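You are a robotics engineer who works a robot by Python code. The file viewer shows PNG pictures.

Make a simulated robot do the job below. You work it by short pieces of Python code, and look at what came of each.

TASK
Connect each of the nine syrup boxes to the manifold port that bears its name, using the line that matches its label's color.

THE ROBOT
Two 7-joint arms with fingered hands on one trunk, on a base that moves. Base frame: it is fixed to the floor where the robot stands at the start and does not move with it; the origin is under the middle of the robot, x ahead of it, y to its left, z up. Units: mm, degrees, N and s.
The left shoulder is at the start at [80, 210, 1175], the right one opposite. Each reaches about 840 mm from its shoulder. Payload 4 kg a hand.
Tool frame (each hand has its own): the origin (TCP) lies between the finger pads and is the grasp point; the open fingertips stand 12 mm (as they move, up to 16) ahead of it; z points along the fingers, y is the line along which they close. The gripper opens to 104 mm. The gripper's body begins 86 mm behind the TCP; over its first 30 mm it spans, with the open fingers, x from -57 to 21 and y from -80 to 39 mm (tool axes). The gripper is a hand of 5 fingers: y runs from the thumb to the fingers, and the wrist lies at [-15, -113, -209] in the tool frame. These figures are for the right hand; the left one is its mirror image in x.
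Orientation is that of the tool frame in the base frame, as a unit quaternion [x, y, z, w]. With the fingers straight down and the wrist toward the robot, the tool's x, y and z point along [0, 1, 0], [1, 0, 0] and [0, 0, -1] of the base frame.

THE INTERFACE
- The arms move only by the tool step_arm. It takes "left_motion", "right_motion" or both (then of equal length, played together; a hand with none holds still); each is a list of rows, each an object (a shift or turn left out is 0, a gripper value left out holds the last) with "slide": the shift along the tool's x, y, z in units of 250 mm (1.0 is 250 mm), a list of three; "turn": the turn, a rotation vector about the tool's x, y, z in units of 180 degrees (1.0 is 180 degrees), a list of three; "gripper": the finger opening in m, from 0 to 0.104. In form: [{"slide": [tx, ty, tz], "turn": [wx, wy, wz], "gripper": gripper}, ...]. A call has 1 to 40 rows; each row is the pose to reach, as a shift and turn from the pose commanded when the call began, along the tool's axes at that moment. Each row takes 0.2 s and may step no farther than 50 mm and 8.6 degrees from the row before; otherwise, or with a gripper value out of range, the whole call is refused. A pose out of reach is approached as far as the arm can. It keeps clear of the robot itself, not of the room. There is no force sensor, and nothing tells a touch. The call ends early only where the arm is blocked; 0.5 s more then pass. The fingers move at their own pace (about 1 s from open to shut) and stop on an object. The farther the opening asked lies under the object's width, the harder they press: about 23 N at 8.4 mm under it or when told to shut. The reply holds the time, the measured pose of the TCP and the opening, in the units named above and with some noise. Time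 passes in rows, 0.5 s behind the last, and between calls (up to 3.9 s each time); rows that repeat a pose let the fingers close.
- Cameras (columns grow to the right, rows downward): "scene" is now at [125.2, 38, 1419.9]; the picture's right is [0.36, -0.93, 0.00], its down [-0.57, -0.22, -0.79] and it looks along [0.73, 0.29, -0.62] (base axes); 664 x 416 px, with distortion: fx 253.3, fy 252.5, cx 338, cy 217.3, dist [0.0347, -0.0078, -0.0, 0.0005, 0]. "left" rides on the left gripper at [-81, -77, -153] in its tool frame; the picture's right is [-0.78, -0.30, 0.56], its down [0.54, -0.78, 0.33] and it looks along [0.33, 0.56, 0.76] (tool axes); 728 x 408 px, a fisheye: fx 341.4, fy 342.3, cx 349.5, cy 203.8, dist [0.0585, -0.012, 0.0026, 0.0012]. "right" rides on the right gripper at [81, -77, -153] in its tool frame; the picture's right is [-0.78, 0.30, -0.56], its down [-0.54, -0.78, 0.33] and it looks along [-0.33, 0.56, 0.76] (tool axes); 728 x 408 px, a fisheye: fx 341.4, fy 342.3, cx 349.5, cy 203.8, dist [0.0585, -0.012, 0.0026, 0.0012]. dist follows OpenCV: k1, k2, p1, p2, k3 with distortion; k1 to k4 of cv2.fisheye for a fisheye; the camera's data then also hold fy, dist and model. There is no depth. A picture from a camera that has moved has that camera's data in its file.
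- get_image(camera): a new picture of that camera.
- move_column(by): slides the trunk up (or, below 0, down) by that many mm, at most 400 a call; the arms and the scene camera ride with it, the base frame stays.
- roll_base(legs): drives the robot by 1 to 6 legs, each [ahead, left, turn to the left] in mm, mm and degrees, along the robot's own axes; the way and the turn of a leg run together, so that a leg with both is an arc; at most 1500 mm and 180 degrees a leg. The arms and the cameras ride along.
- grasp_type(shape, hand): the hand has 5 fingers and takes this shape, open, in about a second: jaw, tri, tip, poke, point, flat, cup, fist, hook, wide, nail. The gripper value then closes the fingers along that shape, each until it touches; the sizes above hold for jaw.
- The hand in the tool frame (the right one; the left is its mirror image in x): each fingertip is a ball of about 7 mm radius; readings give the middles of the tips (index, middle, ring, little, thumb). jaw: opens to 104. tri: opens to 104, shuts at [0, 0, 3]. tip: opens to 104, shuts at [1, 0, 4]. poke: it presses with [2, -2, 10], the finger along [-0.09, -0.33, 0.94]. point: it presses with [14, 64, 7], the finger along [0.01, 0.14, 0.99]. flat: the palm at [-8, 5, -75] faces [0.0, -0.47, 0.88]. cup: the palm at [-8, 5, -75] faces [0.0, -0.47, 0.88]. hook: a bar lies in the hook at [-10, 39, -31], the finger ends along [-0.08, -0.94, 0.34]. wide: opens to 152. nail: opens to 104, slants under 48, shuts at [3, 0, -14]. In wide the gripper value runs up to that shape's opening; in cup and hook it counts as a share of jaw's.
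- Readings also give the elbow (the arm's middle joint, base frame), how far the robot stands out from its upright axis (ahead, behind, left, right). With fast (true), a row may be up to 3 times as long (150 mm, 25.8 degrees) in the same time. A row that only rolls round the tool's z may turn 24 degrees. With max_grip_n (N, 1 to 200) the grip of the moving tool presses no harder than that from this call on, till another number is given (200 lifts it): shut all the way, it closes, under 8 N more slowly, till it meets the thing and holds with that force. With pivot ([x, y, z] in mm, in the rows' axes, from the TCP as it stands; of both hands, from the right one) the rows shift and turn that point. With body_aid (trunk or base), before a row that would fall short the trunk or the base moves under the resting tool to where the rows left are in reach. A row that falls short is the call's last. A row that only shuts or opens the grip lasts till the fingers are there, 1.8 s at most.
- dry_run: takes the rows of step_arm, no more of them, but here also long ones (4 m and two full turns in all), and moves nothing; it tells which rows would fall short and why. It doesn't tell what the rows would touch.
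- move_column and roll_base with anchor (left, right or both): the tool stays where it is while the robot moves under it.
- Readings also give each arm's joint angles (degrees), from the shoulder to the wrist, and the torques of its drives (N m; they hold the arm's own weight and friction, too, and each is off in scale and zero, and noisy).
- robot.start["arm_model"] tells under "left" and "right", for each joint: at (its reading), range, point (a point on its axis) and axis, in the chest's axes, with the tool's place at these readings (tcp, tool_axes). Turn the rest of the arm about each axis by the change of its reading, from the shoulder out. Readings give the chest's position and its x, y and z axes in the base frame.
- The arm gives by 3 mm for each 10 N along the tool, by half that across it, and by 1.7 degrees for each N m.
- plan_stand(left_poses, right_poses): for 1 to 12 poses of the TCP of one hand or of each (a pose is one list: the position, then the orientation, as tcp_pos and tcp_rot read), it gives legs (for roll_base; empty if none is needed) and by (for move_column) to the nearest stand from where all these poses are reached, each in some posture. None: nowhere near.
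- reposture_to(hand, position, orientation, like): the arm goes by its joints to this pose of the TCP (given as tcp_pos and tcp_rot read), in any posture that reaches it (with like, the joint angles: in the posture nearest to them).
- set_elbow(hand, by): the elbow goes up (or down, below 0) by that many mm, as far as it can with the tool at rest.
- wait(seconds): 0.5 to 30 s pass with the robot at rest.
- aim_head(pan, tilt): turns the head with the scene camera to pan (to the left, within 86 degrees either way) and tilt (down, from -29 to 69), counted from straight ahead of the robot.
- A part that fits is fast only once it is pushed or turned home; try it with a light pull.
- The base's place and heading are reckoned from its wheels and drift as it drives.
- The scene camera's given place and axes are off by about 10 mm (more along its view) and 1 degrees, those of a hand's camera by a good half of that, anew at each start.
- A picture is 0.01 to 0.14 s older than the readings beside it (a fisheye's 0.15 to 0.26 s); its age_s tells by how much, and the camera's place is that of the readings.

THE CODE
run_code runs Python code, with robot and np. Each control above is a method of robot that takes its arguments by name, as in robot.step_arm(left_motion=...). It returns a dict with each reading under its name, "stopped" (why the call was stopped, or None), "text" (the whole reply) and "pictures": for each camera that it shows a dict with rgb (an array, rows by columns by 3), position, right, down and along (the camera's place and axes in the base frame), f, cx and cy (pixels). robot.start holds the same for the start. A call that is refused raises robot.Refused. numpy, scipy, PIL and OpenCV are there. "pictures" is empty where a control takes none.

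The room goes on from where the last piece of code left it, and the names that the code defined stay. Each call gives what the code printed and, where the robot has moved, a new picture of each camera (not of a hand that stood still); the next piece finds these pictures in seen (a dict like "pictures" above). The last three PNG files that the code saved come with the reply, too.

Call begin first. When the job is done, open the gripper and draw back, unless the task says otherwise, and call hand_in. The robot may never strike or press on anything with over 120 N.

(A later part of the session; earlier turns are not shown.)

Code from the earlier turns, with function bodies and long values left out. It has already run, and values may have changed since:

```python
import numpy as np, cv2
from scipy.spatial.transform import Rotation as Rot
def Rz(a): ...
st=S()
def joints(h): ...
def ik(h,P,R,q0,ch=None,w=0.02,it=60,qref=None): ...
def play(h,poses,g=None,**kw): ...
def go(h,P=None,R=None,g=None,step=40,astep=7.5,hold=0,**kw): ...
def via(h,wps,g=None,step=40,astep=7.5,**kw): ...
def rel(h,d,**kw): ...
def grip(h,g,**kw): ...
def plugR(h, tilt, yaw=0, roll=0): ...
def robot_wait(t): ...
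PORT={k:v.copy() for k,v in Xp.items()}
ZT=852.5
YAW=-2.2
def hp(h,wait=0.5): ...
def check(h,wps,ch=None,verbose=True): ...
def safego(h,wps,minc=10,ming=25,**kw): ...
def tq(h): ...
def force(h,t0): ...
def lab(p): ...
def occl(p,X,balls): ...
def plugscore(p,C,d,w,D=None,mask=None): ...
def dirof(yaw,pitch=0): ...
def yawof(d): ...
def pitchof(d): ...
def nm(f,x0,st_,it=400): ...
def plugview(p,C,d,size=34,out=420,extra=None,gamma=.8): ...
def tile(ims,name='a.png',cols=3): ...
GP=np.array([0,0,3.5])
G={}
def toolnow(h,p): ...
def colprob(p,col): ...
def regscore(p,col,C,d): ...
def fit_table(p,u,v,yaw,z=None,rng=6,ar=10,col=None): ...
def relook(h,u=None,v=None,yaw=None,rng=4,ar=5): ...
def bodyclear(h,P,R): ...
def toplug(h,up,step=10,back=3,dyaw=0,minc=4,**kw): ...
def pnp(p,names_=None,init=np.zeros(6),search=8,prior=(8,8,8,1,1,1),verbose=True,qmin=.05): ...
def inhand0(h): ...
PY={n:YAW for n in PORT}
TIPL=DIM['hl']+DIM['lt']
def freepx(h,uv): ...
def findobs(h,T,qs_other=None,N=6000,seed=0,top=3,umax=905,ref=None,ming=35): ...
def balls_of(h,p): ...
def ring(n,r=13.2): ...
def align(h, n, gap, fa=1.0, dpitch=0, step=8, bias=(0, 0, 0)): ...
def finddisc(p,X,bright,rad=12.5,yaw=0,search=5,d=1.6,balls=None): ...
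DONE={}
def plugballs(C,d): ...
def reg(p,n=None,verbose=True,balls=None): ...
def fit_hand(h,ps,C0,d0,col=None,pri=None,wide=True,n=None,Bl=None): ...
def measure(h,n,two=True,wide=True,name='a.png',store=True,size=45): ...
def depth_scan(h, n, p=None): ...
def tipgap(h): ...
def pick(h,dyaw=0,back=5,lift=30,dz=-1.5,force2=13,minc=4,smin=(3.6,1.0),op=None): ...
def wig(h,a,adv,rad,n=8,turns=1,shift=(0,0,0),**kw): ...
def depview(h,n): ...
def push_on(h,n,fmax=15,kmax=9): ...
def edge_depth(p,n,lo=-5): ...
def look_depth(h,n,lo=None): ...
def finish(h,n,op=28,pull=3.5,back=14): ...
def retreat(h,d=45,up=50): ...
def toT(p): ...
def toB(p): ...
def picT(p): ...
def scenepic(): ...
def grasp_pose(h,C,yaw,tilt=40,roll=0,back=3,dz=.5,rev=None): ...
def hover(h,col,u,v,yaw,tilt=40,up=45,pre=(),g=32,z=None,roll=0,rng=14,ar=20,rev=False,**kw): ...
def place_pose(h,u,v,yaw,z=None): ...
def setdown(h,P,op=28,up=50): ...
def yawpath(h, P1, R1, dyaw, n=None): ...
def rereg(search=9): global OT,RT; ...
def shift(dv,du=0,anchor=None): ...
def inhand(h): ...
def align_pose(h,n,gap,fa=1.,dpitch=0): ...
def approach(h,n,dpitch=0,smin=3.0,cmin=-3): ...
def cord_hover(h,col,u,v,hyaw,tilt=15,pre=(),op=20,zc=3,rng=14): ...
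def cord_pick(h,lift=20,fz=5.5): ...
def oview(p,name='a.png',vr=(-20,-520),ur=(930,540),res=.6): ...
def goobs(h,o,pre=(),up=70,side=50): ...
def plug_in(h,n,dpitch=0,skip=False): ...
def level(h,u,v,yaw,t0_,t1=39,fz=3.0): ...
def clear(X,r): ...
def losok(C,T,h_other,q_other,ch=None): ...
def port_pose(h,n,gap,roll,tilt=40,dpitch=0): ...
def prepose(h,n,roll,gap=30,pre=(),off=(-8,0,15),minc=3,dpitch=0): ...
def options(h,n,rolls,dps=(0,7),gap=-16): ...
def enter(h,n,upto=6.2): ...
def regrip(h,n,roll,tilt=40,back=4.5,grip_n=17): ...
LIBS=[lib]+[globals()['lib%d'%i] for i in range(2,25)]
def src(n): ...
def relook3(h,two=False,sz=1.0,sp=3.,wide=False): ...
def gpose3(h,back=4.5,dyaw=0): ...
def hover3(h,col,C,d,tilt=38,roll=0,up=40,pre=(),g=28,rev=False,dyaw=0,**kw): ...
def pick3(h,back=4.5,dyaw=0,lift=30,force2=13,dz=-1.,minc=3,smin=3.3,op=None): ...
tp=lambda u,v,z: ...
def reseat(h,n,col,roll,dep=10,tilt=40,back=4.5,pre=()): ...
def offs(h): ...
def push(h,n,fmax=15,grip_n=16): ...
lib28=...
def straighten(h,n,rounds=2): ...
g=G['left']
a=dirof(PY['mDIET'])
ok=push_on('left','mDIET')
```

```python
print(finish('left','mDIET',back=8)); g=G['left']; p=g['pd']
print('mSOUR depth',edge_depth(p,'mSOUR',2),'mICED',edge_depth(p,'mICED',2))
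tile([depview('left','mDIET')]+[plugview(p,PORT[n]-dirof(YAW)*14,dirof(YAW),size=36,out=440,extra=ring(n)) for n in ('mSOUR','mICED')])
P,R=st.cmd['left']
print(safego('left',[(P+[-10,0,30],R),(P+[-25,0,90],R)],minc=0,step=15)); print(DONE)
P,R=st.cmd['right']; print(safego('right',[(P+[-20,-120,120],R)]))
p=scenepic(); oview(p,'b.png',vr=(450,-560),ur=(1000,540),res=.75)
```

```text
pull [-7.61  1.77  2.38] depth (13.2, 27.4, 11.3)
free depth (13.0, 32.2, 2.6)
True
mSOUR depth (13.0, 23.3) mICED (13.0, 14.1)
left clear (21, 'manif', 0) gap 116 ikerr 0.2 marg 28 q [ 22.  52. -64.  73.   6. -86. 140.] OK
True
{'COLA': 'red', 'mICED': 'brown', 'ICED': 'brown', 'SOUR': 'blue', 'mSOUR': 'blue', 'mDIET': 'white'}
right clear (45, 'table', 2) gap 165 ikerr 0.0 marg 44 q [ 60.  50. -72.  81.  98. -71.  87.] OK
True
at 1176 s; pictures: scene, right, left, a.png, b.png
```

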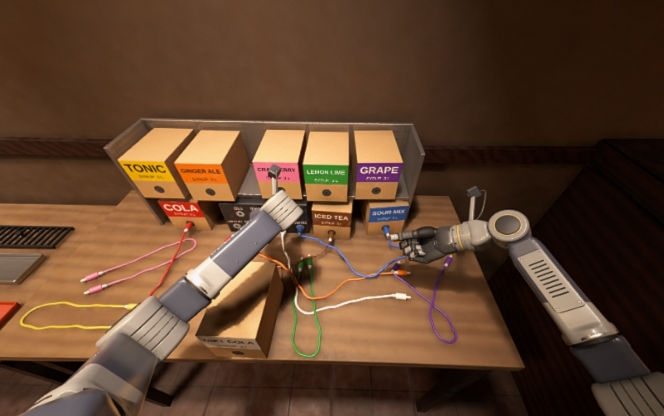

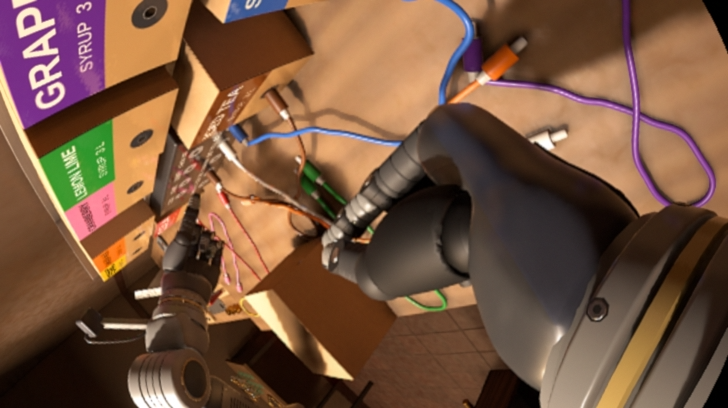

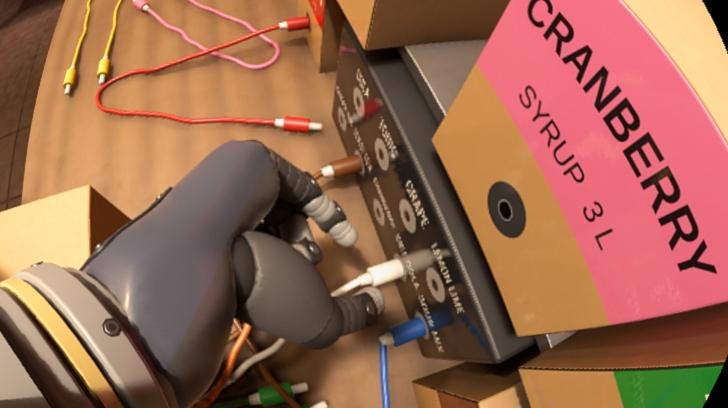

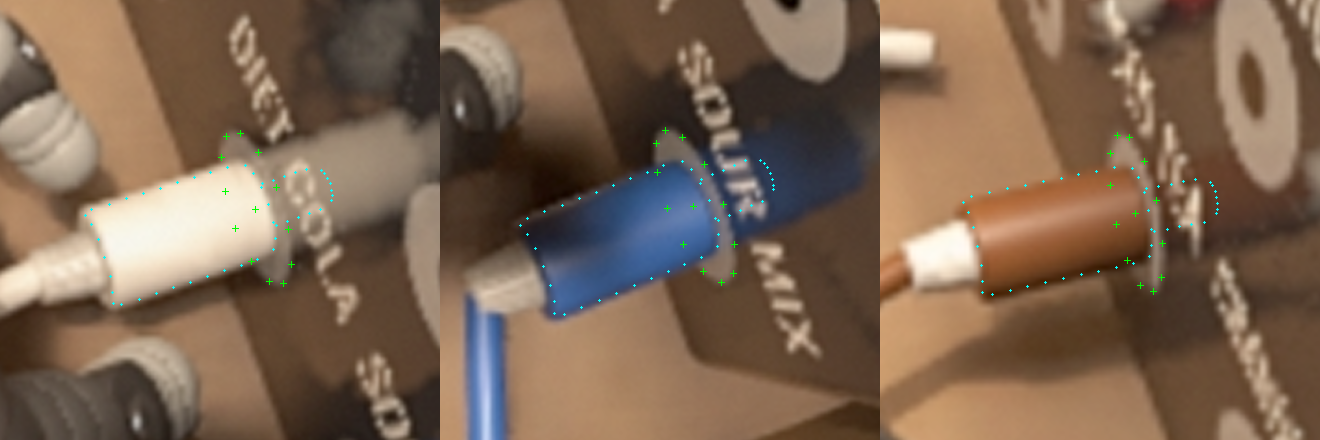

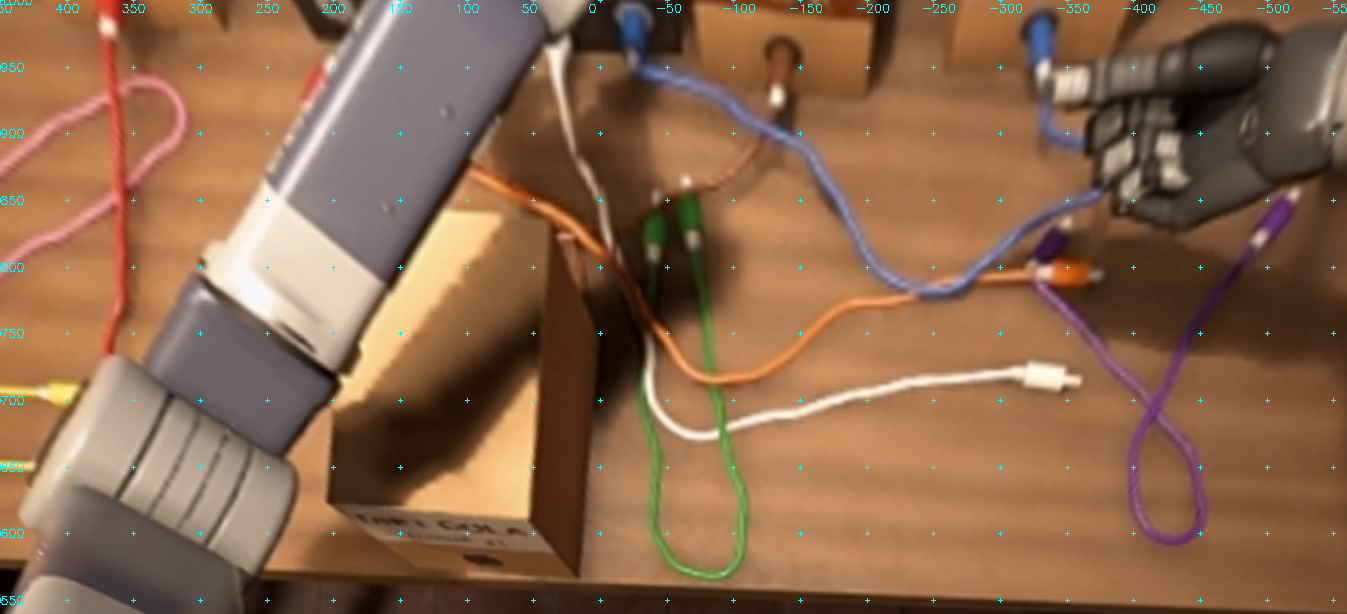

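```python
P,R=st.cmd['left']
im=hover('left','red',935,210,-22,tilt=24,up=45,pre=[(P+[-5,100,10],R)],g=28,rng=10,ar=15)
tile([im]); P,R=grasp_pose('left',G['left']['C'],G['left']['yaw'],24); print(bodyclear('left',P,R))
P,R=grasp_pose('left',np.array([850,268,ZT+8]),-18,24); print(bodyclear('left',P,R))
```

```text
left clear (17, 'manif', 0) gap 215 ikerr 0.0 marg 29 q [ 39.  54. -71.  58.  11. -63. 103.] OK
plug [930.87 208.5  860.5 ] -25.0 score [4.35 1.33] tool-cmd [ 1.01 -0.13 -0.29] [0.68 1.13 0.5 ]
((12.43802483381505, 'diet', 5), np.float64(0.09422406501204134))
((24.779968664750328, 'diet', 5), np.float64(0.0032483569508097833))
at 1179 s; pictures: scene, left, a.png
```

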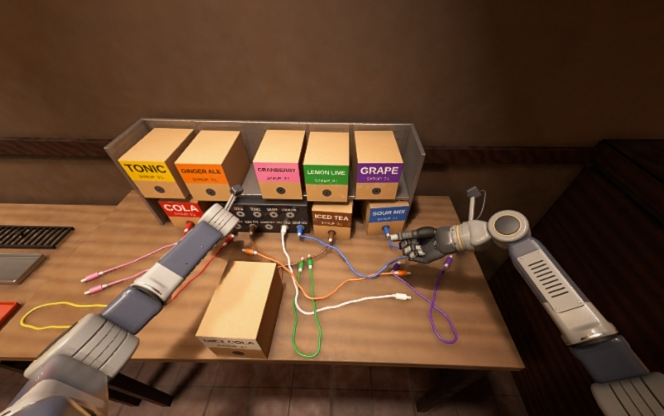

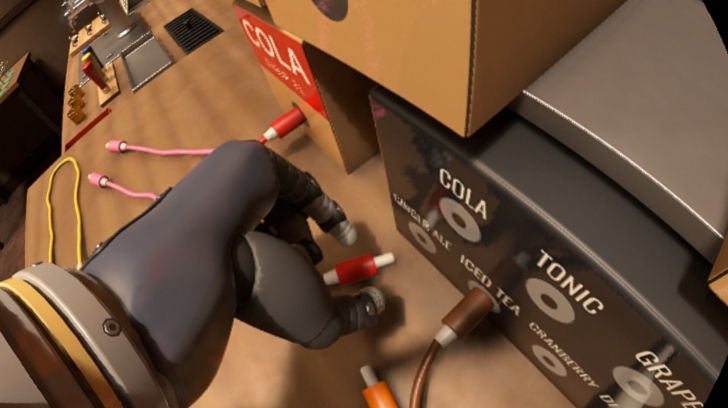

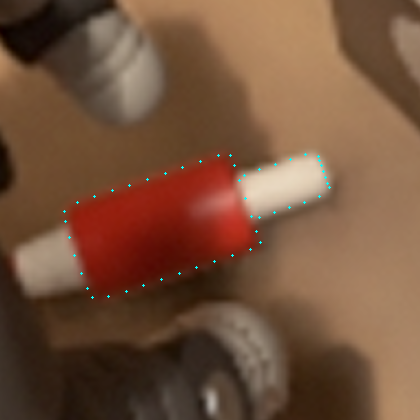

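```python
print(pick('left',back=4,lift=16,force2=9,op=27,dz=-1.2))
P1,R1=place_pose('left',895,272,-14)
print(safego('left',[(P1+[0,0,14],R1)],step=10,astep=4,minc=5))
setdown('left',P1,op=38,up=60)
P,R=st.cmd['left']; print(safego('left',[(np.array([850,330,1010.]),R)]))
pl=hp('left'); oview(pl,'b.png',vr=(450,50),ur=(990,720),res=.35)
```

```text
plug [930.11 210.82 860.5 ] -25.6 score [4.19 1.2 ] tool-cmd [ 0.55 -0.12 -0.5 ] [ 0.27 -0.97 -2.19]
plug [930.1  210.39 860.5 ] -24.9 score [4.43 1.2 ] tool-cmd [ 0.73 -0.48  0.32] [ 0.84 -0.9  -1.19]
F [ 1.52  0.05 -1.73] tips above axis 0.1 Ct [-3.47 -0.16  5.18]
tip gaps 26.8 26.8 26.8
in hand [-3.8  -1.55  5.73] [-0.94 -0.01  0.34] pitch 4.3 [4.82]
True
left clear (15, 'table', 0) gap 383 ikerr 0.0 marg 53 q [ 47.  50. -72.  56.   8. -60. 106.] OK
True
left clear (67, 'GINGER', 13) gap 418 ikerr 0.0 marg 41 q [ 62.  58. -68.  76.  19. -74.  92.] OK
True
at 1197 s; pictures: scene, left, a.png, b.png
```

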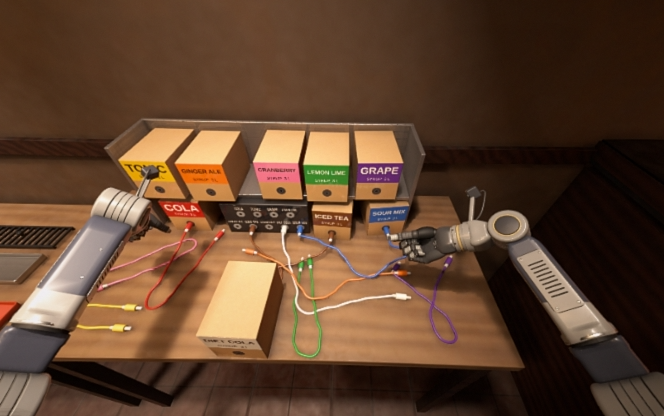

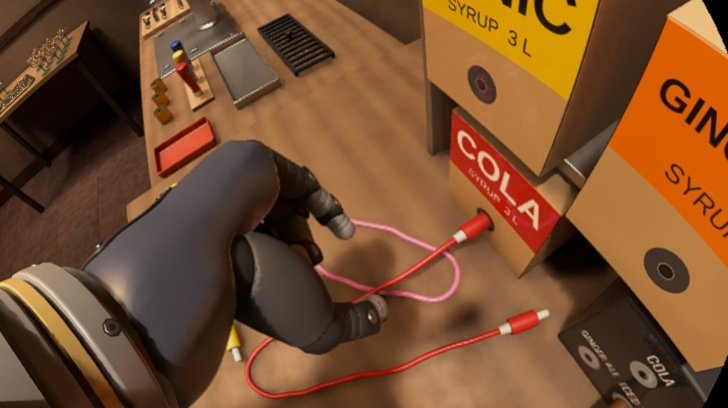

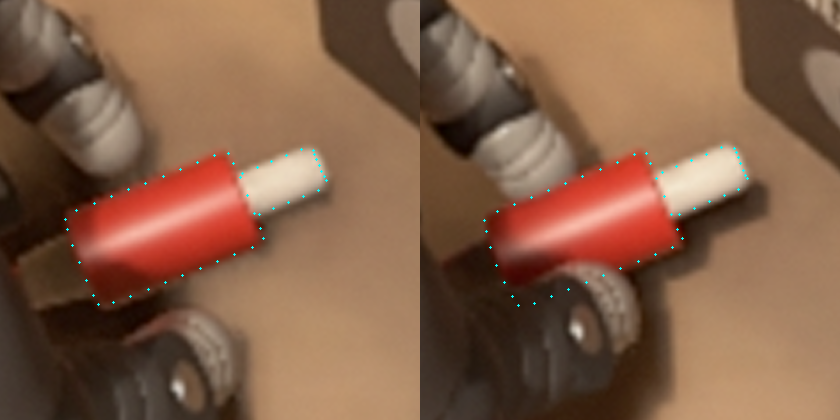

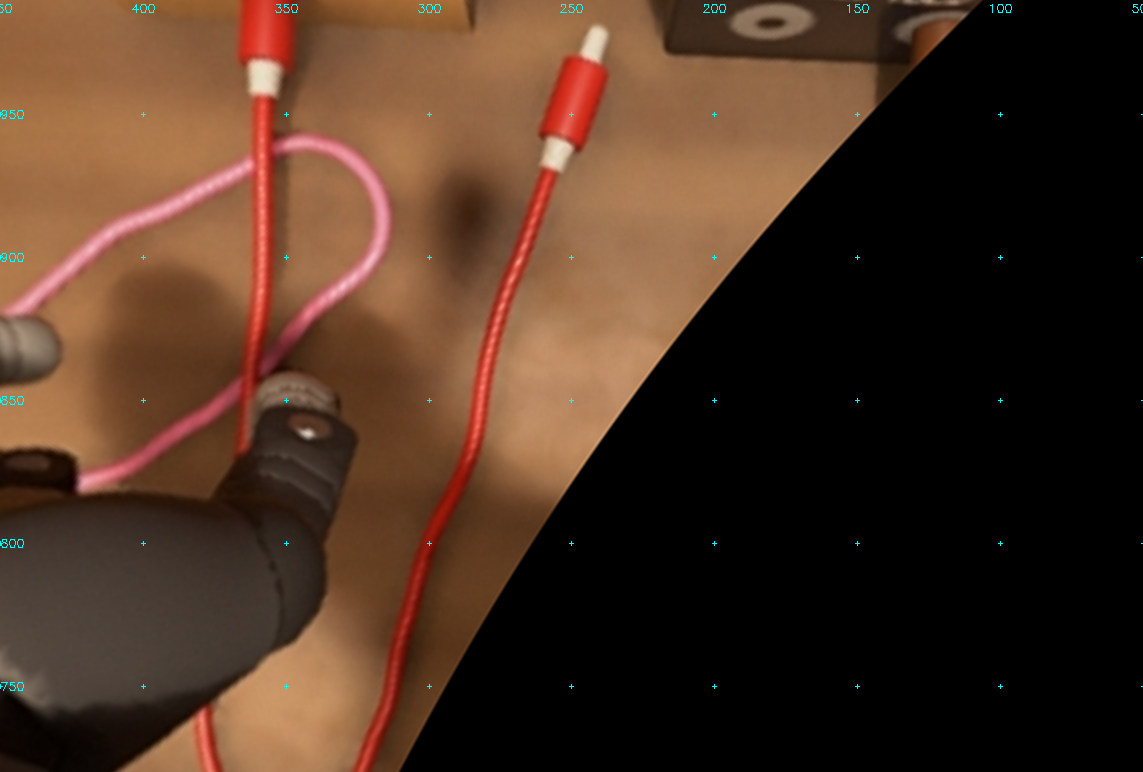

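```python
print(src('rereg'))
print(safego('right',[(np.array([830,-300,1080.]),plugR('right',25,60,0))]))
print(safego('left',[(np.array([800,200,1090.]),None)]))
shift(400)
p=scenepic(); oview(p,'b.png',vr=(700,-150),ur=(1000,540),res=.65)
```

```text
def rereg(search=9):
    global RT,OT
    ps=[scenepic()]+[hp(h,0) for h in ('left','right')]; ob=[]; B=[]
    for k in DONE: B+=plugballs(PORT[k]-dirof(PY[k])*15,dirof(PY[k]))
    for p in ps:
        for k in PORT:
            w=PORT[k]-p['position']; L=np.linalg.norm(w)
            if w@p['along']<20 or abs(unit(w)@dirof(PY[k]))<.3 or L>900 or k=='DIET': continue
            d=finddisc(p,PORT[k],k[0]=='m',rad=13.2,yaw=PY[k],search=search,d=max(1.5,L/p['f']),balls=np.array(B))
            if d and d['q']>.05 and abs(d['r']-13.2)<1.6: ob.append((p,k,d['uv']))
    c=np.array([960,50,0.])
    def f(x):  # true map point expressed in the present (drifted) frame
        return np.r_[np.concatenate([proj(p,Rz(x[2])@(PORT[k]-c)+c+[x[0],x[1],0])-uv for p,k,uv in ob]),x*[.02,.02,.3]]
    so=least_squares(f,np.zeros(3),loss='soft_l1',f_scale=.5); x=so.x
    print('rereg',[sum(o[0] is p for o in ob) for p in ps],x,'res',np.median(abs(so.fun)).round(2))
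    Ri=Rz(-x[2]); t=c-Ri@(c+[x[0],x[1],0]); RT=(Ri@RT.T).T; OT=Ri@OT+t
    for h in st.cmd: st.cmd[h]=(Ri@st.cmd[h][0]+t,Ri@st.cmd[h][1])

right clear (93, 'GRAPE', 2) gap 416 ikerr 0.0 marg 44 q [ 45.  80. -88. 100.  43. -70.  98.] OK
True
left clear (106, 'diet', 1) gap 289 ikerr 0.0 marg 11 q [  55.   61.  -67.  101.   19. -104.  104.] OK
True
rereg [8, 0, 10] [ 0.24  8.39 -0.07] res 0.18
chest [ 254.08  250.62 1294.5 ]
at 1205 s; pictures: scene, right, left, b.png
```

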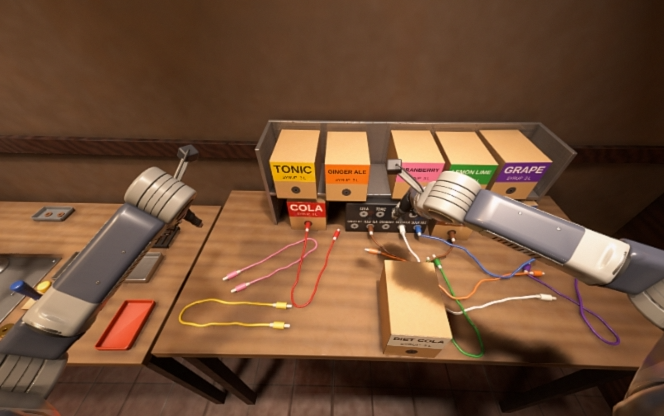

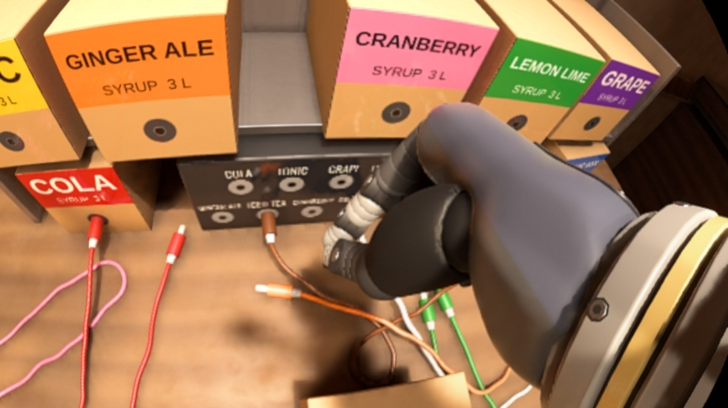

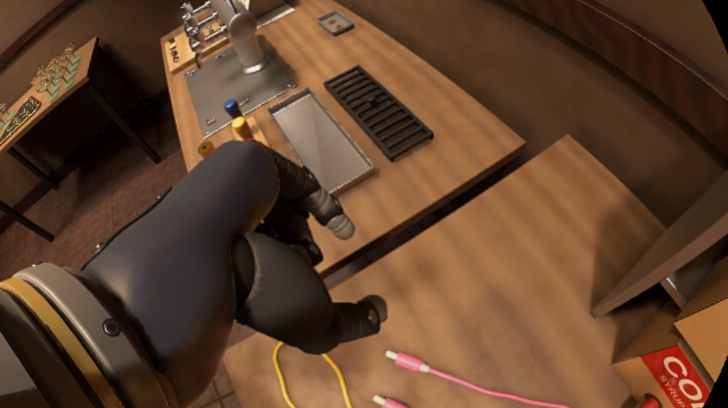

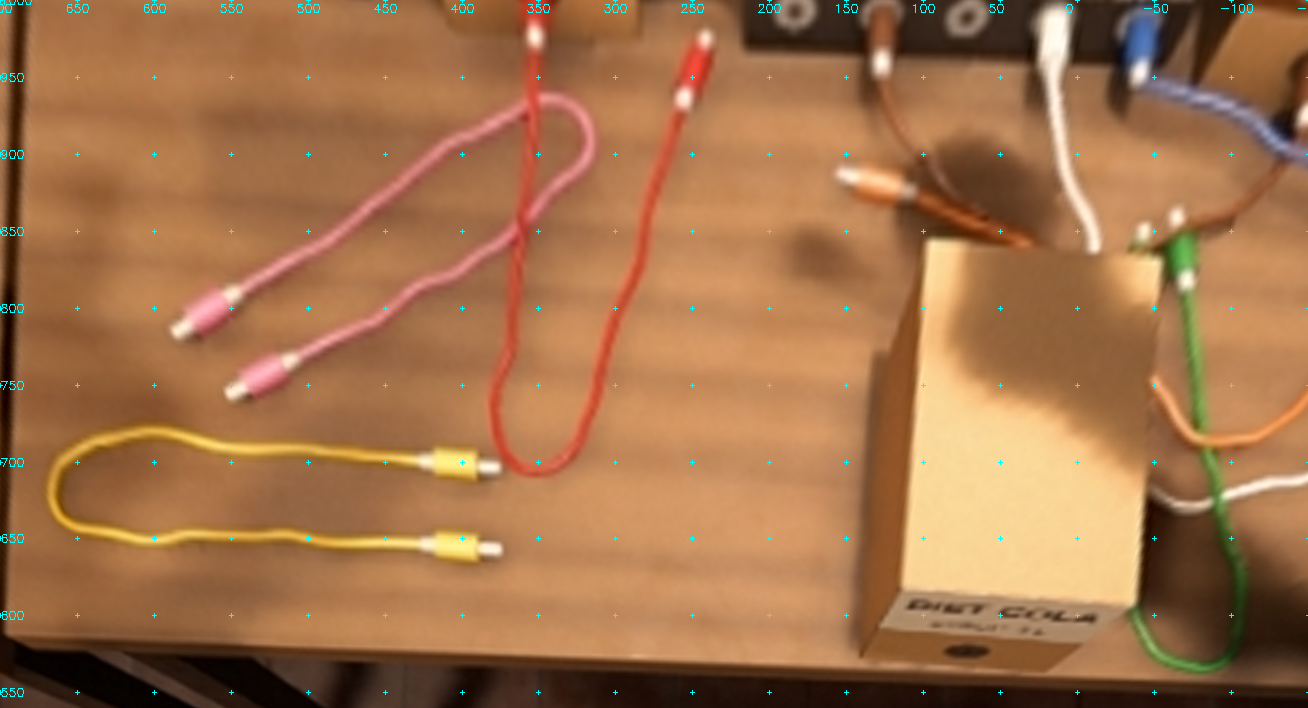

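```python
rereg(6)
for tl in (5,10,15):
  for dy in (0,-10):
    P,R=grasp_pose('right',np.array([882,130,ZT+8]),76+dy,tl,rev=False); q,e=ik('right',P,R,joints('right')); print(tl,dy,bodyclear('right',P,R)[0],round(e,1),q.round())
for u,v,yw in ((885,205,10),(900,195,5),(920,190,0)):
    P,R=grasp_pose('right',np.array([u,v,ZT+8]),yw,39,rev=False); q,e=ik('right',P,R,joints('right')); print(u,v,yw,bodyclear('right',P,R)[0],round(e,1),q.round())
im=hover('right','orange',882,130,76,tilt=8,up=55,g=25,rng=10,ar=15); tile([im]); oview(G['right']['p'],'b.png',vr=(220,20),ur=(960,800),res=.25)
```

```text
rereg [8, 0, 11] [ 0.    0.03 -0.01] res 0.19
5 0 (6.620887899111089, 'diet', 4) 0.1 [  22.   68. -105.   62.   37.  -49.   82.]
5 -10 (5.856016895607297, 'diet', 4) 0.2 [  19.   67. -103.   60.   35.  -57.   92.]
10 0 (2.0126053737043463, 'diet', 4) 0.1 [  26.   66. -104.   63.   36.  -45.   83.]
10 -10 (-0.3922906537985469, 'diet', 4) 0.1 [  23.   65. -103.   63.   32.  -53.   94.]
15 0 (-3.347646315229298, 'diet', 4) 0.3 [  29.   65. -104.   64.   35.  -40.   83.]
15 -10 (-7.382432466526076, 'diet', 4) 0.1 [  26.   64. -103.   65.   29.  -49.   96.]
885 205 10 (25.423493654264348, 'table', 0) 0.0 [ -8.  54. -84.  44.   7. -81. 163.]
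900 195 5 (25.48825053107339, 'table', 0) 0.1 [-12.  56. -81.  35.  10. -80. 164.]
920 190 0 (25.443493514848, 'table', 0) 0.0 [-21.  59. -78.  19.  14. -75. 164.]
right clear (28, 'diet', 10) gap 268 ikerr 0.0 marg 45 q [  26.   71. -102.   75.   37.  -57.   85.] OK
plug [879.94 130.88 860.5 ] 74.9 score [4.43 1.04] tool-cmd [ 4.59  1.03 -1.69] [ 4.01 -0.76 -2.37]
at 1208 s; pictures: scene, right, a.png, b.png
```

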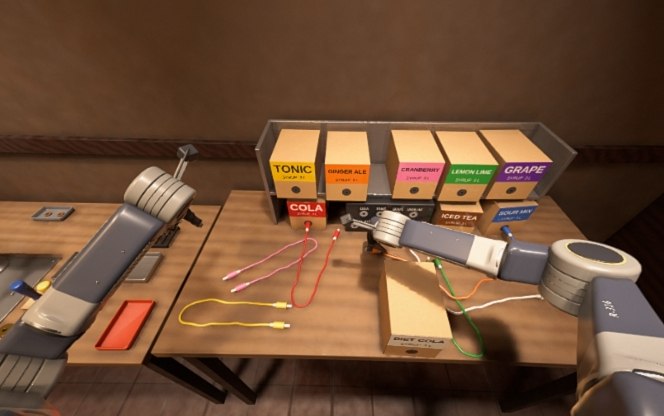

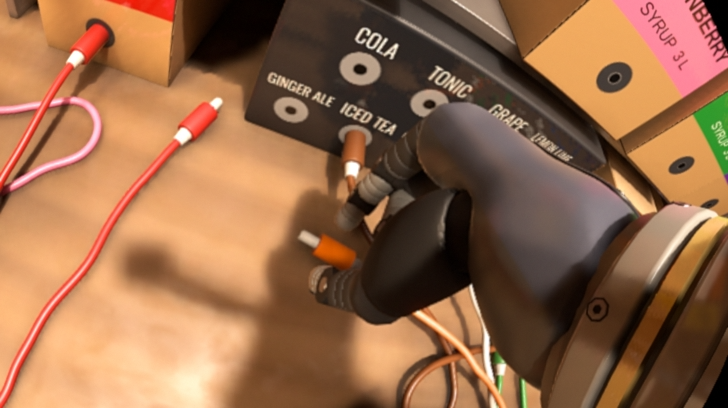

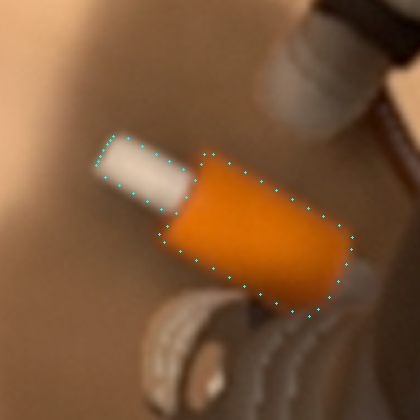

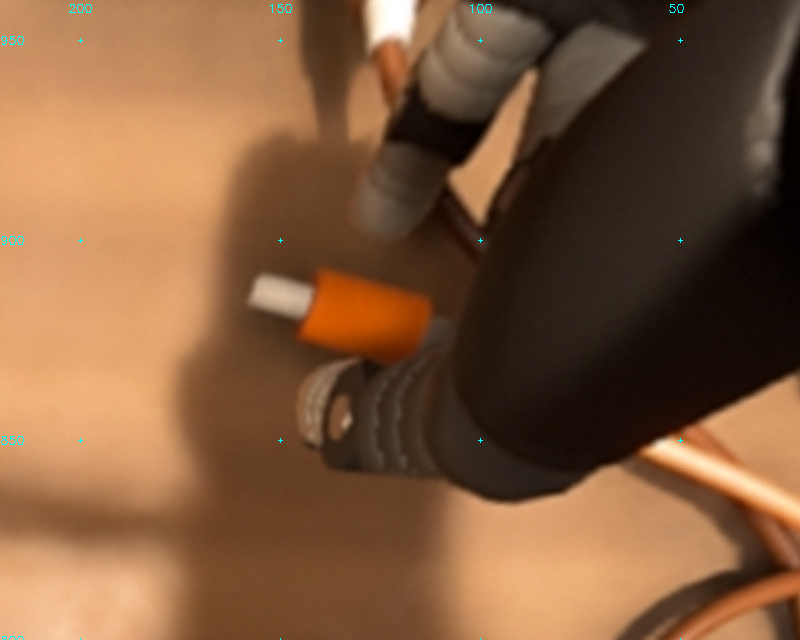

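```python
G['right']['tilt']=5
ok=pick('right',back=4.5,dyaw=-2,lift=14,force2=8,op=24,dz=-1.2,minc=2); print(ok,offs('right'))
P1,R1=place_pose('right',897,200,6); P,R=st.cmd['right']
check('right',[(P+[0,35,6],Rz(-15)@R),(P1+[0,0,12],R1)])
```

```text
plug [880.28 128.72 860.5 ] 78.5 score [4.54 1.36] tool-cmd [1.84 1.02 1.45] [-0.01 -0.71  0.33]
plug [880.07 128.72 860.5 ] 78.1 score [4.67 1.18] tool-cmd [1.31 1.71 2.24] [ 0.46 -0.19  2.19]
F [ 0.32 -1.14 -5.1 ] tips above axis 1.4 Ct [3.77 0.46 5.2 ]
tip gaps 25.5 25.5 25.2
in hand [ 3.87 -0.62  5.65] [ 0.99 -0.06  0.15] pitch -3.8 [4.54]
True {'out': 0.8, 'back': 3.2, 'skew': -0.1, 'gap': 25.2, 'mid': np.float64(-59.0)}
right clear (6, 'GINGER', 13) gap 163 ikerr 201.7 marg 1 q [-31.  71. -82.   3.  47. -84. 124.] right hand would fall short: row 4 (row 4: joint 4 at its end (1 is at the shoulder); short by 9.0 mm and 10.0 degrees; the last pose is in reach with the trunk moved by -100.0 mm; with body_aid the robot looks for a place from which the rows are in reach)
right fingertips at the last pose, as now bent (base frame): [[789.0, 466.0, 874.0], [770.0, 475.0, 937.0], [752.0, 470.0, 942.0], [741.0, 467.0, 947.0], [778.0, 490.0, 875.0]]
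at 1216 s; pictures: scene, right, a.png
```

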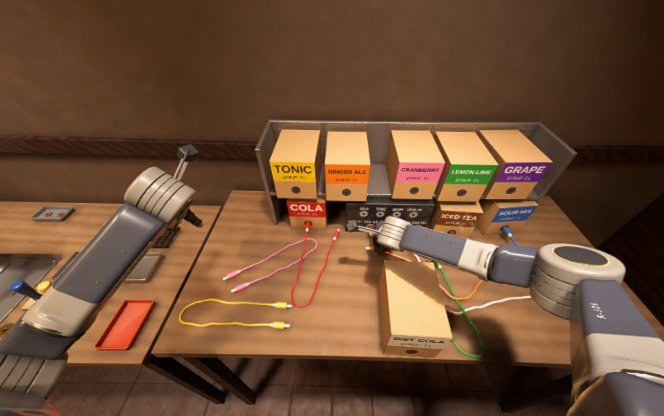

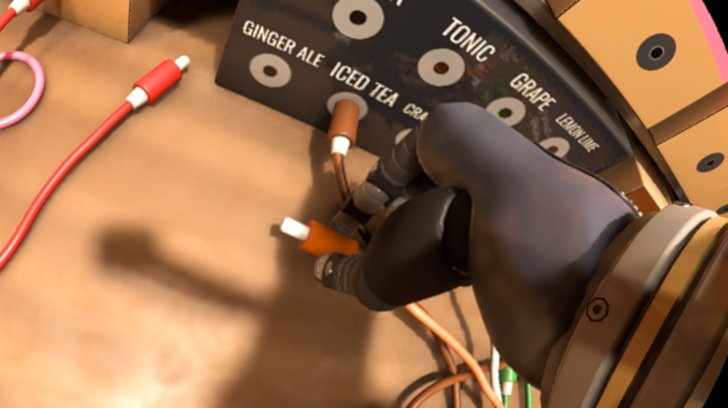

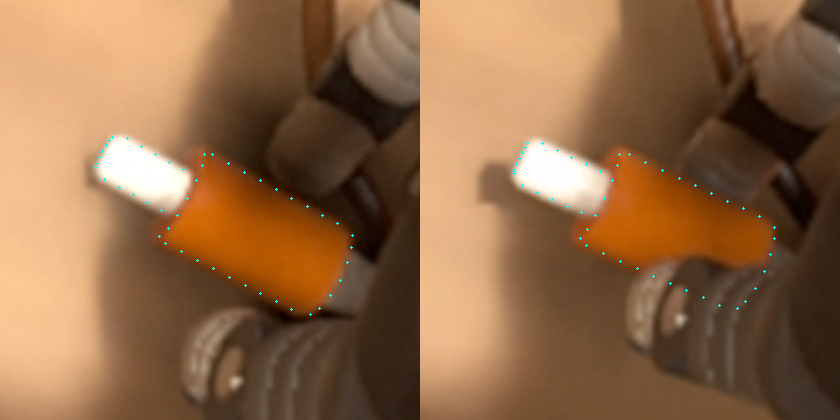

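```python
P,R=st.cmd['right']; Cg=np.array([868,200,ZT+8.3]); ps=lambda tl,yw=30:(Cg-plugR('right',tl,yw)@GP,plugR('right',tl,yw))
ok=check('right',[(P+[-3,30,6],Rz(-12)@R),(ps(8)[0]+[0,0,18],ps(8)[1]),ps(8),ps(24),ps(39)]); print(ok)
if ok[0] and ok[1]>-3:
    via('right',[(P+[-3,30,6],Rz(-12)@R),(ps(8)[0]+[0,0,18],ps(8)[1])],step=10,astep=5)
    tile([inhand('right')]); print(offs('right'))
```

```text
right clear (-2, 'table', 5) gap 201 ikerr 0.0 marg 13 q [  11.   56. -103.   64.    7.  -70.  159.] OK
(True, -1.683572576145366, np.float64(201.18678051181888))
in hand [ 3.17 -1.13  5.64] [ 0.98 -0.09  0.16] [3.8] 25.8
{'out': 1.0, 'back': 3.6, 'skew': 2.3, 'gap': 25.8, 'mid': np.float64(-59.0)}
at 1219 s; pictures: scene, right, a.png
```

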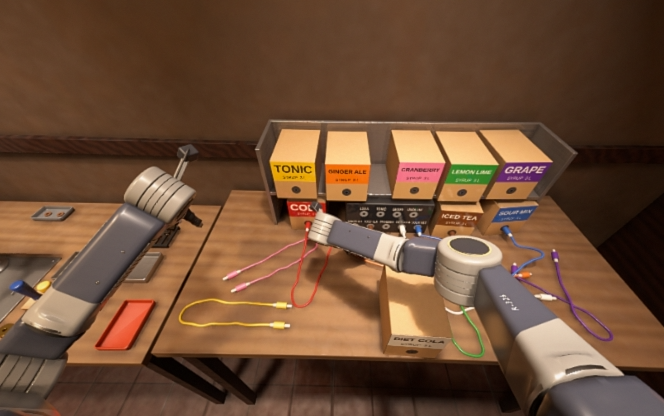

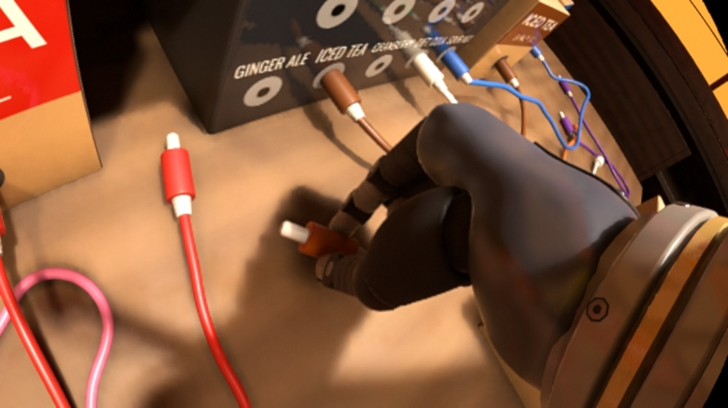

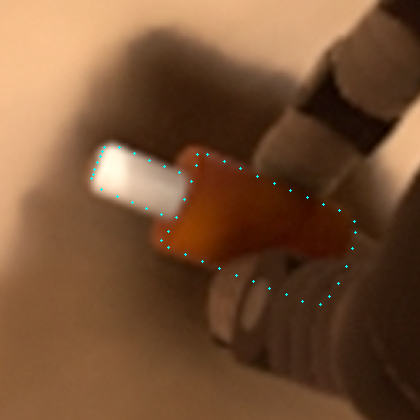

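```python
g=G['right']
p=level('right',868,200,30,8,38)
P,R=p['T']; dw=dirof(yawof(R@g['dt'])); g['dt']=R.T@dw; g['Ct']=GP+g['dt']*4+[0,-1.,0]
i1=inhand('right'); print(offs('right'))
grip('right',0,max_grip_n=8); rel('right',[0,0,6],step=3); grip('right',0,max_grip_n=12.5); rel('right',[0,0,16],step=6)
tile([i1,inhand('right')]); print(offs('right'),pitchof(st.cmd['right'][1]@g['dt']))
options('right','mGINGER',(8,15,22),dps=(0,))
```

```text
right clear (20, 'table', 0) gap 199 ikerr 0.0 marg 32 q [ -5.  66. -91.  44.  36. -83. 122.] OK
down [-0.75 -1.04 -1.66] 25.6
leaned 25.6 [866.44 198.94 861.57]
in hand [ 3.9  -0.39  5.67] [ 0.87 -0.12  0.48] [4.53] 25.6
{'out': -0.8, 'back': 3.7, 'skew': -3.4, 'gap': 25.6, 'mid': np.float64(-59.0)}
in hand [ 3.34 -0.66  5.53] [ 0.9  -0.1   0.43] [4.37] 25.4
{'out': -0.1, 'back': 4.8, 'skew': -4.2, 'gap': 25.4, 'mid': np.float64(-59.0)} 12.276119836861692
8 0 body 28 ('TONIC', 6) ik 192.5 fingers 12 ('manif', 0) cam [ 970.  246. 1081.]
15 0 body 7 ('GINGER', 6) ik 20.7 fingers 12 ('manif', 0) cam [ 969.  222. 1087.]
22 0 body -24 ('GINGER', 6) ik 25.7 fingers 12 ('manif', 0) cam [ 968.  197. 1090.]
at 1229 s; pictures: scene, right, a.png
```

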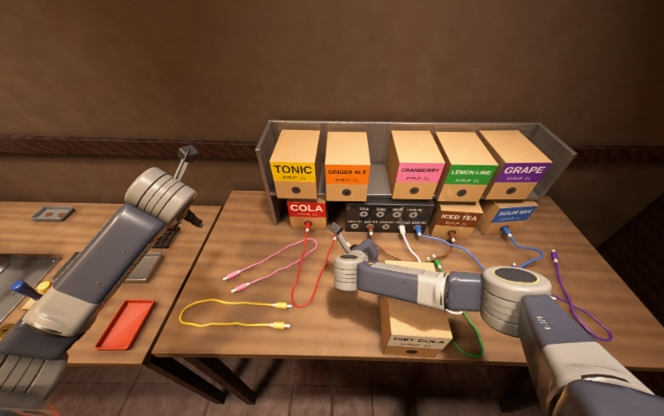

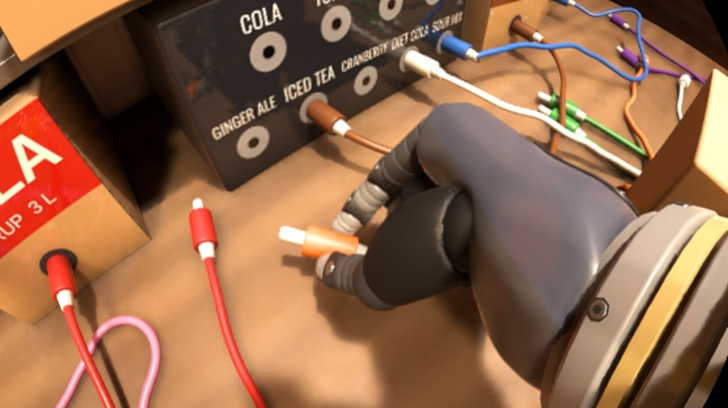

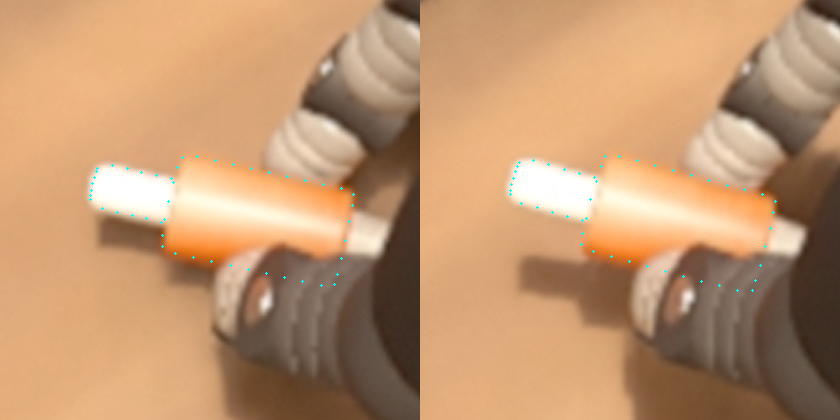

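```python
options('right','mGINGER',(15,22,30),dps=(8,14))
prepose('right','mGINGER',22,gap=22,dpitch=13,off=(-12,3,4))
out=findobs('left',PORT['mGINGER']+[-20,0,0],[joints('right'),G['right']['qf']],N=12000,umax=890,top=3)
print(goobs('left',out[0]))
measure('right','mGINGER'); print(offs('right'))
```

```text
15 8 body -2 ('GINGER', 6) ik 0.0 fingers 14 ('manif', 0) cam [ 941.  222. 1083.]
15 14 body 14 ('manif', 0) ik 0.1 fingers 11 ('table', 3) cam [ 920.  223. 1077.]
22 8 body 0 ('GINGER', 6) ik 0.0 fingers 13 ('manif', 0) cam [ 939.  198. 1085.]
22 14 body 15 ('manif', 0) ik 0.0 fingers 9 ('table', 3) cam [ 919.  199. 1079.]
30 8 body 1 ('GINGER', 6) ik 0.0 fingers 12 ('manif', 0) cam [ 938.  170. 1085.]
30 14 body 16 ('manif', 0) ik 0.1 fingers 7 ('table', 3) cam [ 918.  171. 1079.]
final [ -8.  62. -74.  27.  26. -65. 162.] 0.0 (14.449345516970652, 'manif', 0)
right clear (6, 'table', 0) gap 232 ikerr 0.0 marg 3 q [ -1.  59. -78.  44.  23. -73. 167.] OK
536 P [852. 322. 927.] cam [ 855.  472. 1050.] q [ 35.  32. -49.  66.  67. -57.  85.] 30 table 60
543 P [863. 312. 958.] cam [ 885.  474. 1062.] q [ 28.  37. -40.  58.  76. -65.  78.] 56 table 40
554 P [907. 381. 918.] cam [740. 452. 984.] q [ 39.  46. -84.  39.  -1.  43.  72.] 36 table 138
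left clear (30, 'table', 2) gap 65 ikerr 0.0 marg 13 q [ 34.  32. -48.  66.  67. -57.  85.] OK
True
 reg right 5 seen [-1.  -2.   0.8 -0.  -0.1  0.1]; reg left 13 seen [ 2.4 -1.9  1.6  0.   0.1  0.2];
tip-port [-20.28   0.15   0.13] yaw/pitch 1.5 12.6 score [4.85, 4.15] Ct [ 3.44 -1.29  4.88] dt [ 0.89 -0.12  0.44] w 5.9
{'out': -0.9, 'back': 4.7, 'skew': -5.7, 'gap': 25.4, 'mid': np.float64(-59.0)}
at 1236 s; pictures: scene, right, left, a.png
```

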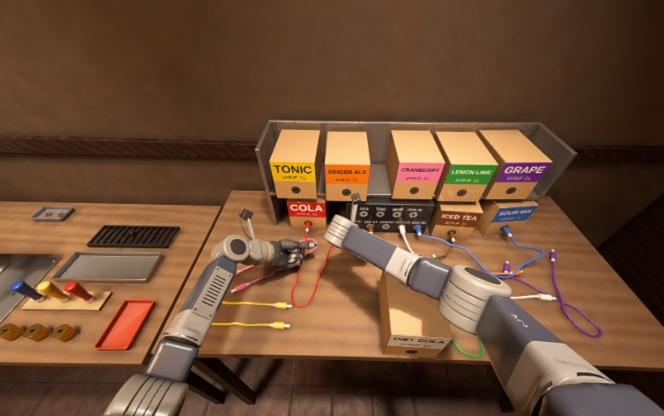

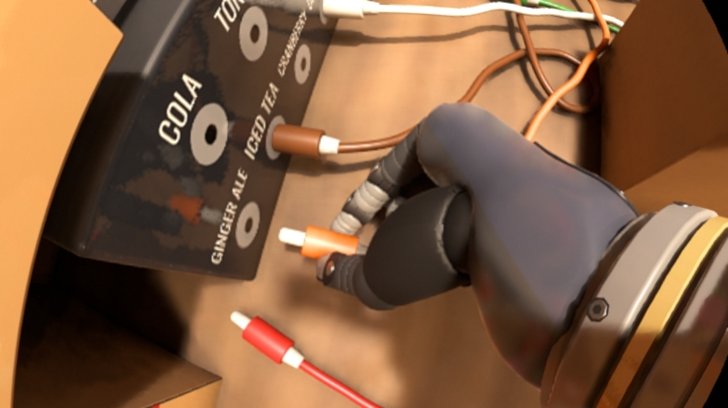

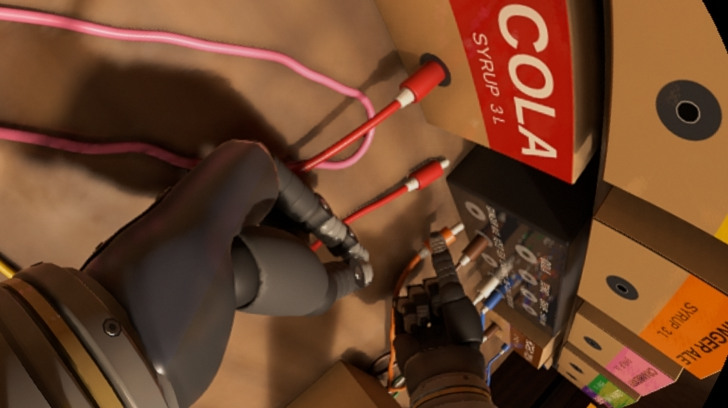

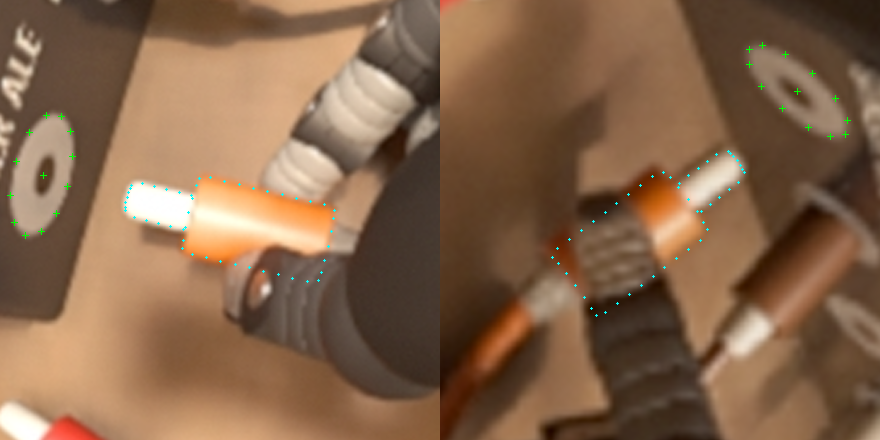

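```python
lib29='''
def mouth(h,n,dp=None):
    g=G[h]; a=dirof(PY[n]); ev=np.cross([0,0,1],a)
    P,R=align_pose(h,n,5,0. if dp is None else 1.,dp or 0); ok,c,gp=check(h,[(P,R),(P+a*9,R)])
    if not ok or c<-1 or gp<15: raise RuntimeError('clearance')
    go(h,P,R,step=6,astep=4); measure(h,n,wide=False,size=36,name=None)
    if np.hypot(*g['e'][1:])>1.0: go(h,*align_pose(h,n,3.5,0.),step=6); measure(h,n,wide=False,size=36,name=None)
    ims=list(g['ims']); e=g['e']; d=g['dw']; lat=d-a*(d@a)
    if np.hypot(*e[1:])>1.8 or min(g['s2'])<3: tile(ims); print('not aligned'); return False
    rel(h,a*(-e[0]-1.5)-ev*e[1]*.9-np.array([0,0,e[2]*.9])-lat*2); robot_wait(.5); g['t0']=tq(h)
    wig(h,a,5,.7,n=6); F=force(h,g['t0']); dd=look_depth(h,n); print('enter',F,dd)
    if F@a<3.5 and dd[2]<4.5: wig(h,a,2,.9,n=6); F=force(h,g['t0']); dd=look_depth(h,n); print('enter2',F,dd)
    if np.linalg.norm(lat)>.06: return straighten(h,n,2)
    tile(ims+[depview(h,n)]); return dd[0]>=2.5
def leanback(h,deg,n=None):
    g=G[h]; P,R=st.cmd[h]; piv=P+R@GP; s_=1 if h=='right' else -1; ax=R[:,1]
    Rs=[Rot.from_rotvec(ax*np.radians(deg)*k/3*s_).as_matrix()@R for k in (1,2,3)]
    assert (Rs[-1][:,2]-R[:,2])[2]*deg>0
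    play(h,[(piv-r@GP,r) for r in Rs]); D=Rs[-1].T@R; g['dt']=D@g['dt']; g['Ct']=GP+D@(g['Ct']-GP)
def home(h,n,lean=0,back=10,grip_n=16):
    g=G[h]; a=dirof(PY[n]); F=force(h,g['t0'])
    if g['dep']<5.5:
        lt=F-a*(F@a); wig(h,a,3,1.2,shift=-np.clip(lt*.35,-1,1)); print(force(h,g['t0']),look_depth(h,n))
    if lean:
        F=force(h,g['t0']); leanback(h,lean); rel(h,-a*max(0,F@a)/2); g['t0']=tq(h); print('leaned',look_depth(h,n),round(tipgap(h),1))
    P,R=st.cmd[h]; c=bodyclear(h,P+a*(19-g['dep']),R); print('clearance',c[0])
    if c[0][0]<-3: raise RuntimeError('clearance')
    grip(h,0,max_grip_n=grip_n); ok=push_on(h,n)
    if ok: ok=finish(h,n,back=back)
    return ok
'''
exec(lib29); LIBS.append(lib29)
print(mouth('right','mGINGER',7.5), offs('right'))
```

```text
right clear (9, 'table', 0) gap 63 ikerr 0.1 marg 13 q [ -9.  63. -69.  28.  27. -71. 158.] OK
 reg right 5 seen [-0.8 -0.9  0.6 -0.1 -0.1  0.1]; reg left 12 seen [ 2.6 -1.8  1.4  0.   0.   0.1];
tip-port [-4.12  0.05  0.25] yaw/pitch 0.2 7.7 score [4.89, 4.4] Ct [ 3.26 -1.21  5.08] dt [ 0.89 -0.12  0.44] w 5.9
enter [2.19 0.4  0.54] (-0.2, 29.0, 2.1)
enter2 [ 4.42  0.08 -0.73] (-0.1, 32.2, 2.9)
 reg right 5 seen [-0.6 -0.   0.6 -0.2 -0.1  0. ]; reg left 12 seen [ 2.7 -1.8  1.4  0.   0.   0.2];
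tip-port [1.37 0.34 1.21] yaw/pitch 2.0 11.1 score [5.08, 4.29] Ct [ 2.37 -0.86  4.06] dt [ 0.9  -0.17  0.4 ] w 5.7
straight [ 2.59 -0.2   2.46] (5.2, 33.9, 3.5)
True {'out': -0.4, 'back': 2.4, 'skew': -5.1, 'gap': 23.7, 'mid': np.float64(-59.0)}
at 1247 s; pictures: scene, right, a.png
```

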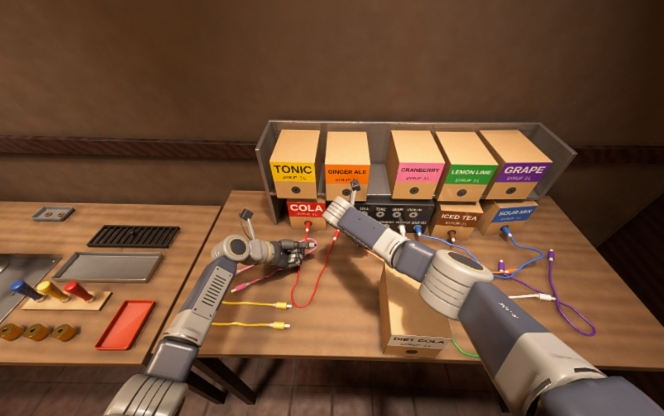

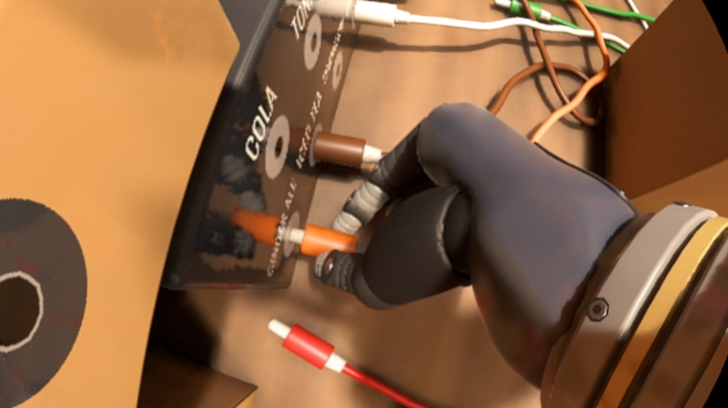

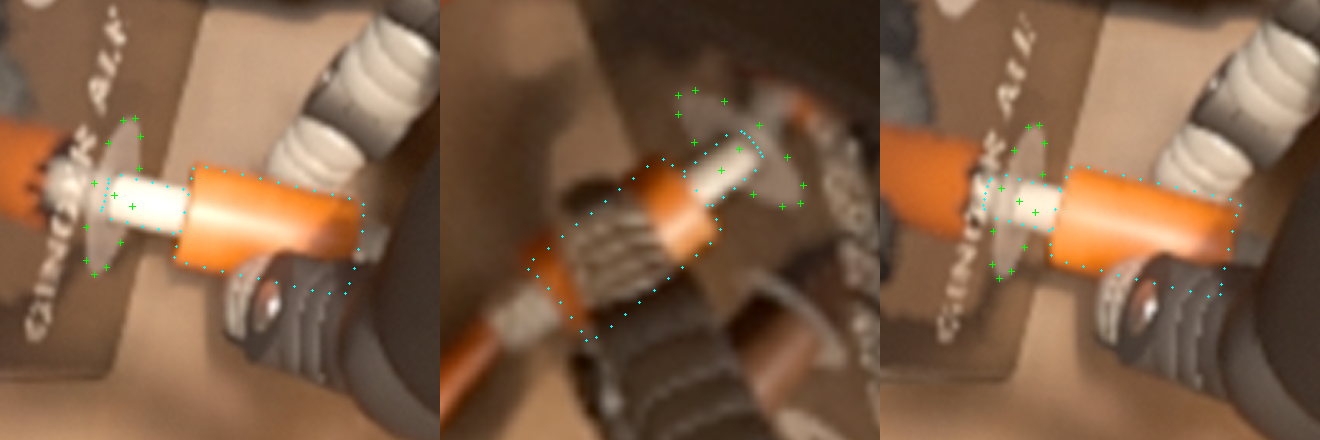

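```python
print(home('right','mGINGER',lean=5,grip_n=15)); print(DONE)
```

```text
[6.36 1.22 0.21] (5.9, 32.9, 5.9)
leaned (6.0, 35.7, 5.0) 25.6
clearance (12.88944665556562, 'manif', 0)
0 [1.4  4.39 0.59] (8.1, 34.8, 6.8) 23.8
1 [4.18 2.5  0.21] (7.8, 37.8, 8.3) 24.5
2 [ 9.41  2.22 -2.36] (7.8, 36.8, 9.3) 23.7
3 [9.67 1.85 0.61] (8.0, 35.5, 10.4) 24.1
4 [10.97  1.15  0.09] (8.0, 36.3, 11.1) 24.9
5 [11.11 -0.09  0.17] (8.0, 33.6, 12.1) 23.4
6 [12.28 -0.07  1.12] (8.2, 33.9, 13.3) 25.4
7 [9.38 0.02 0.72] (8.5, 35.3, 13.4) 25.4
8 [11.32 -1.39 -0.91] (9.0, 36.7, 14.3) 25.4
False
{'COLA': 'red', 'mICED': 'brown', 'ICED': 'brown', 'SOUR': 'blue', 'mSOUR': 'blue', 'mDIET': 'white'}
at 1277 s; pictures: scene, right, a.png
```

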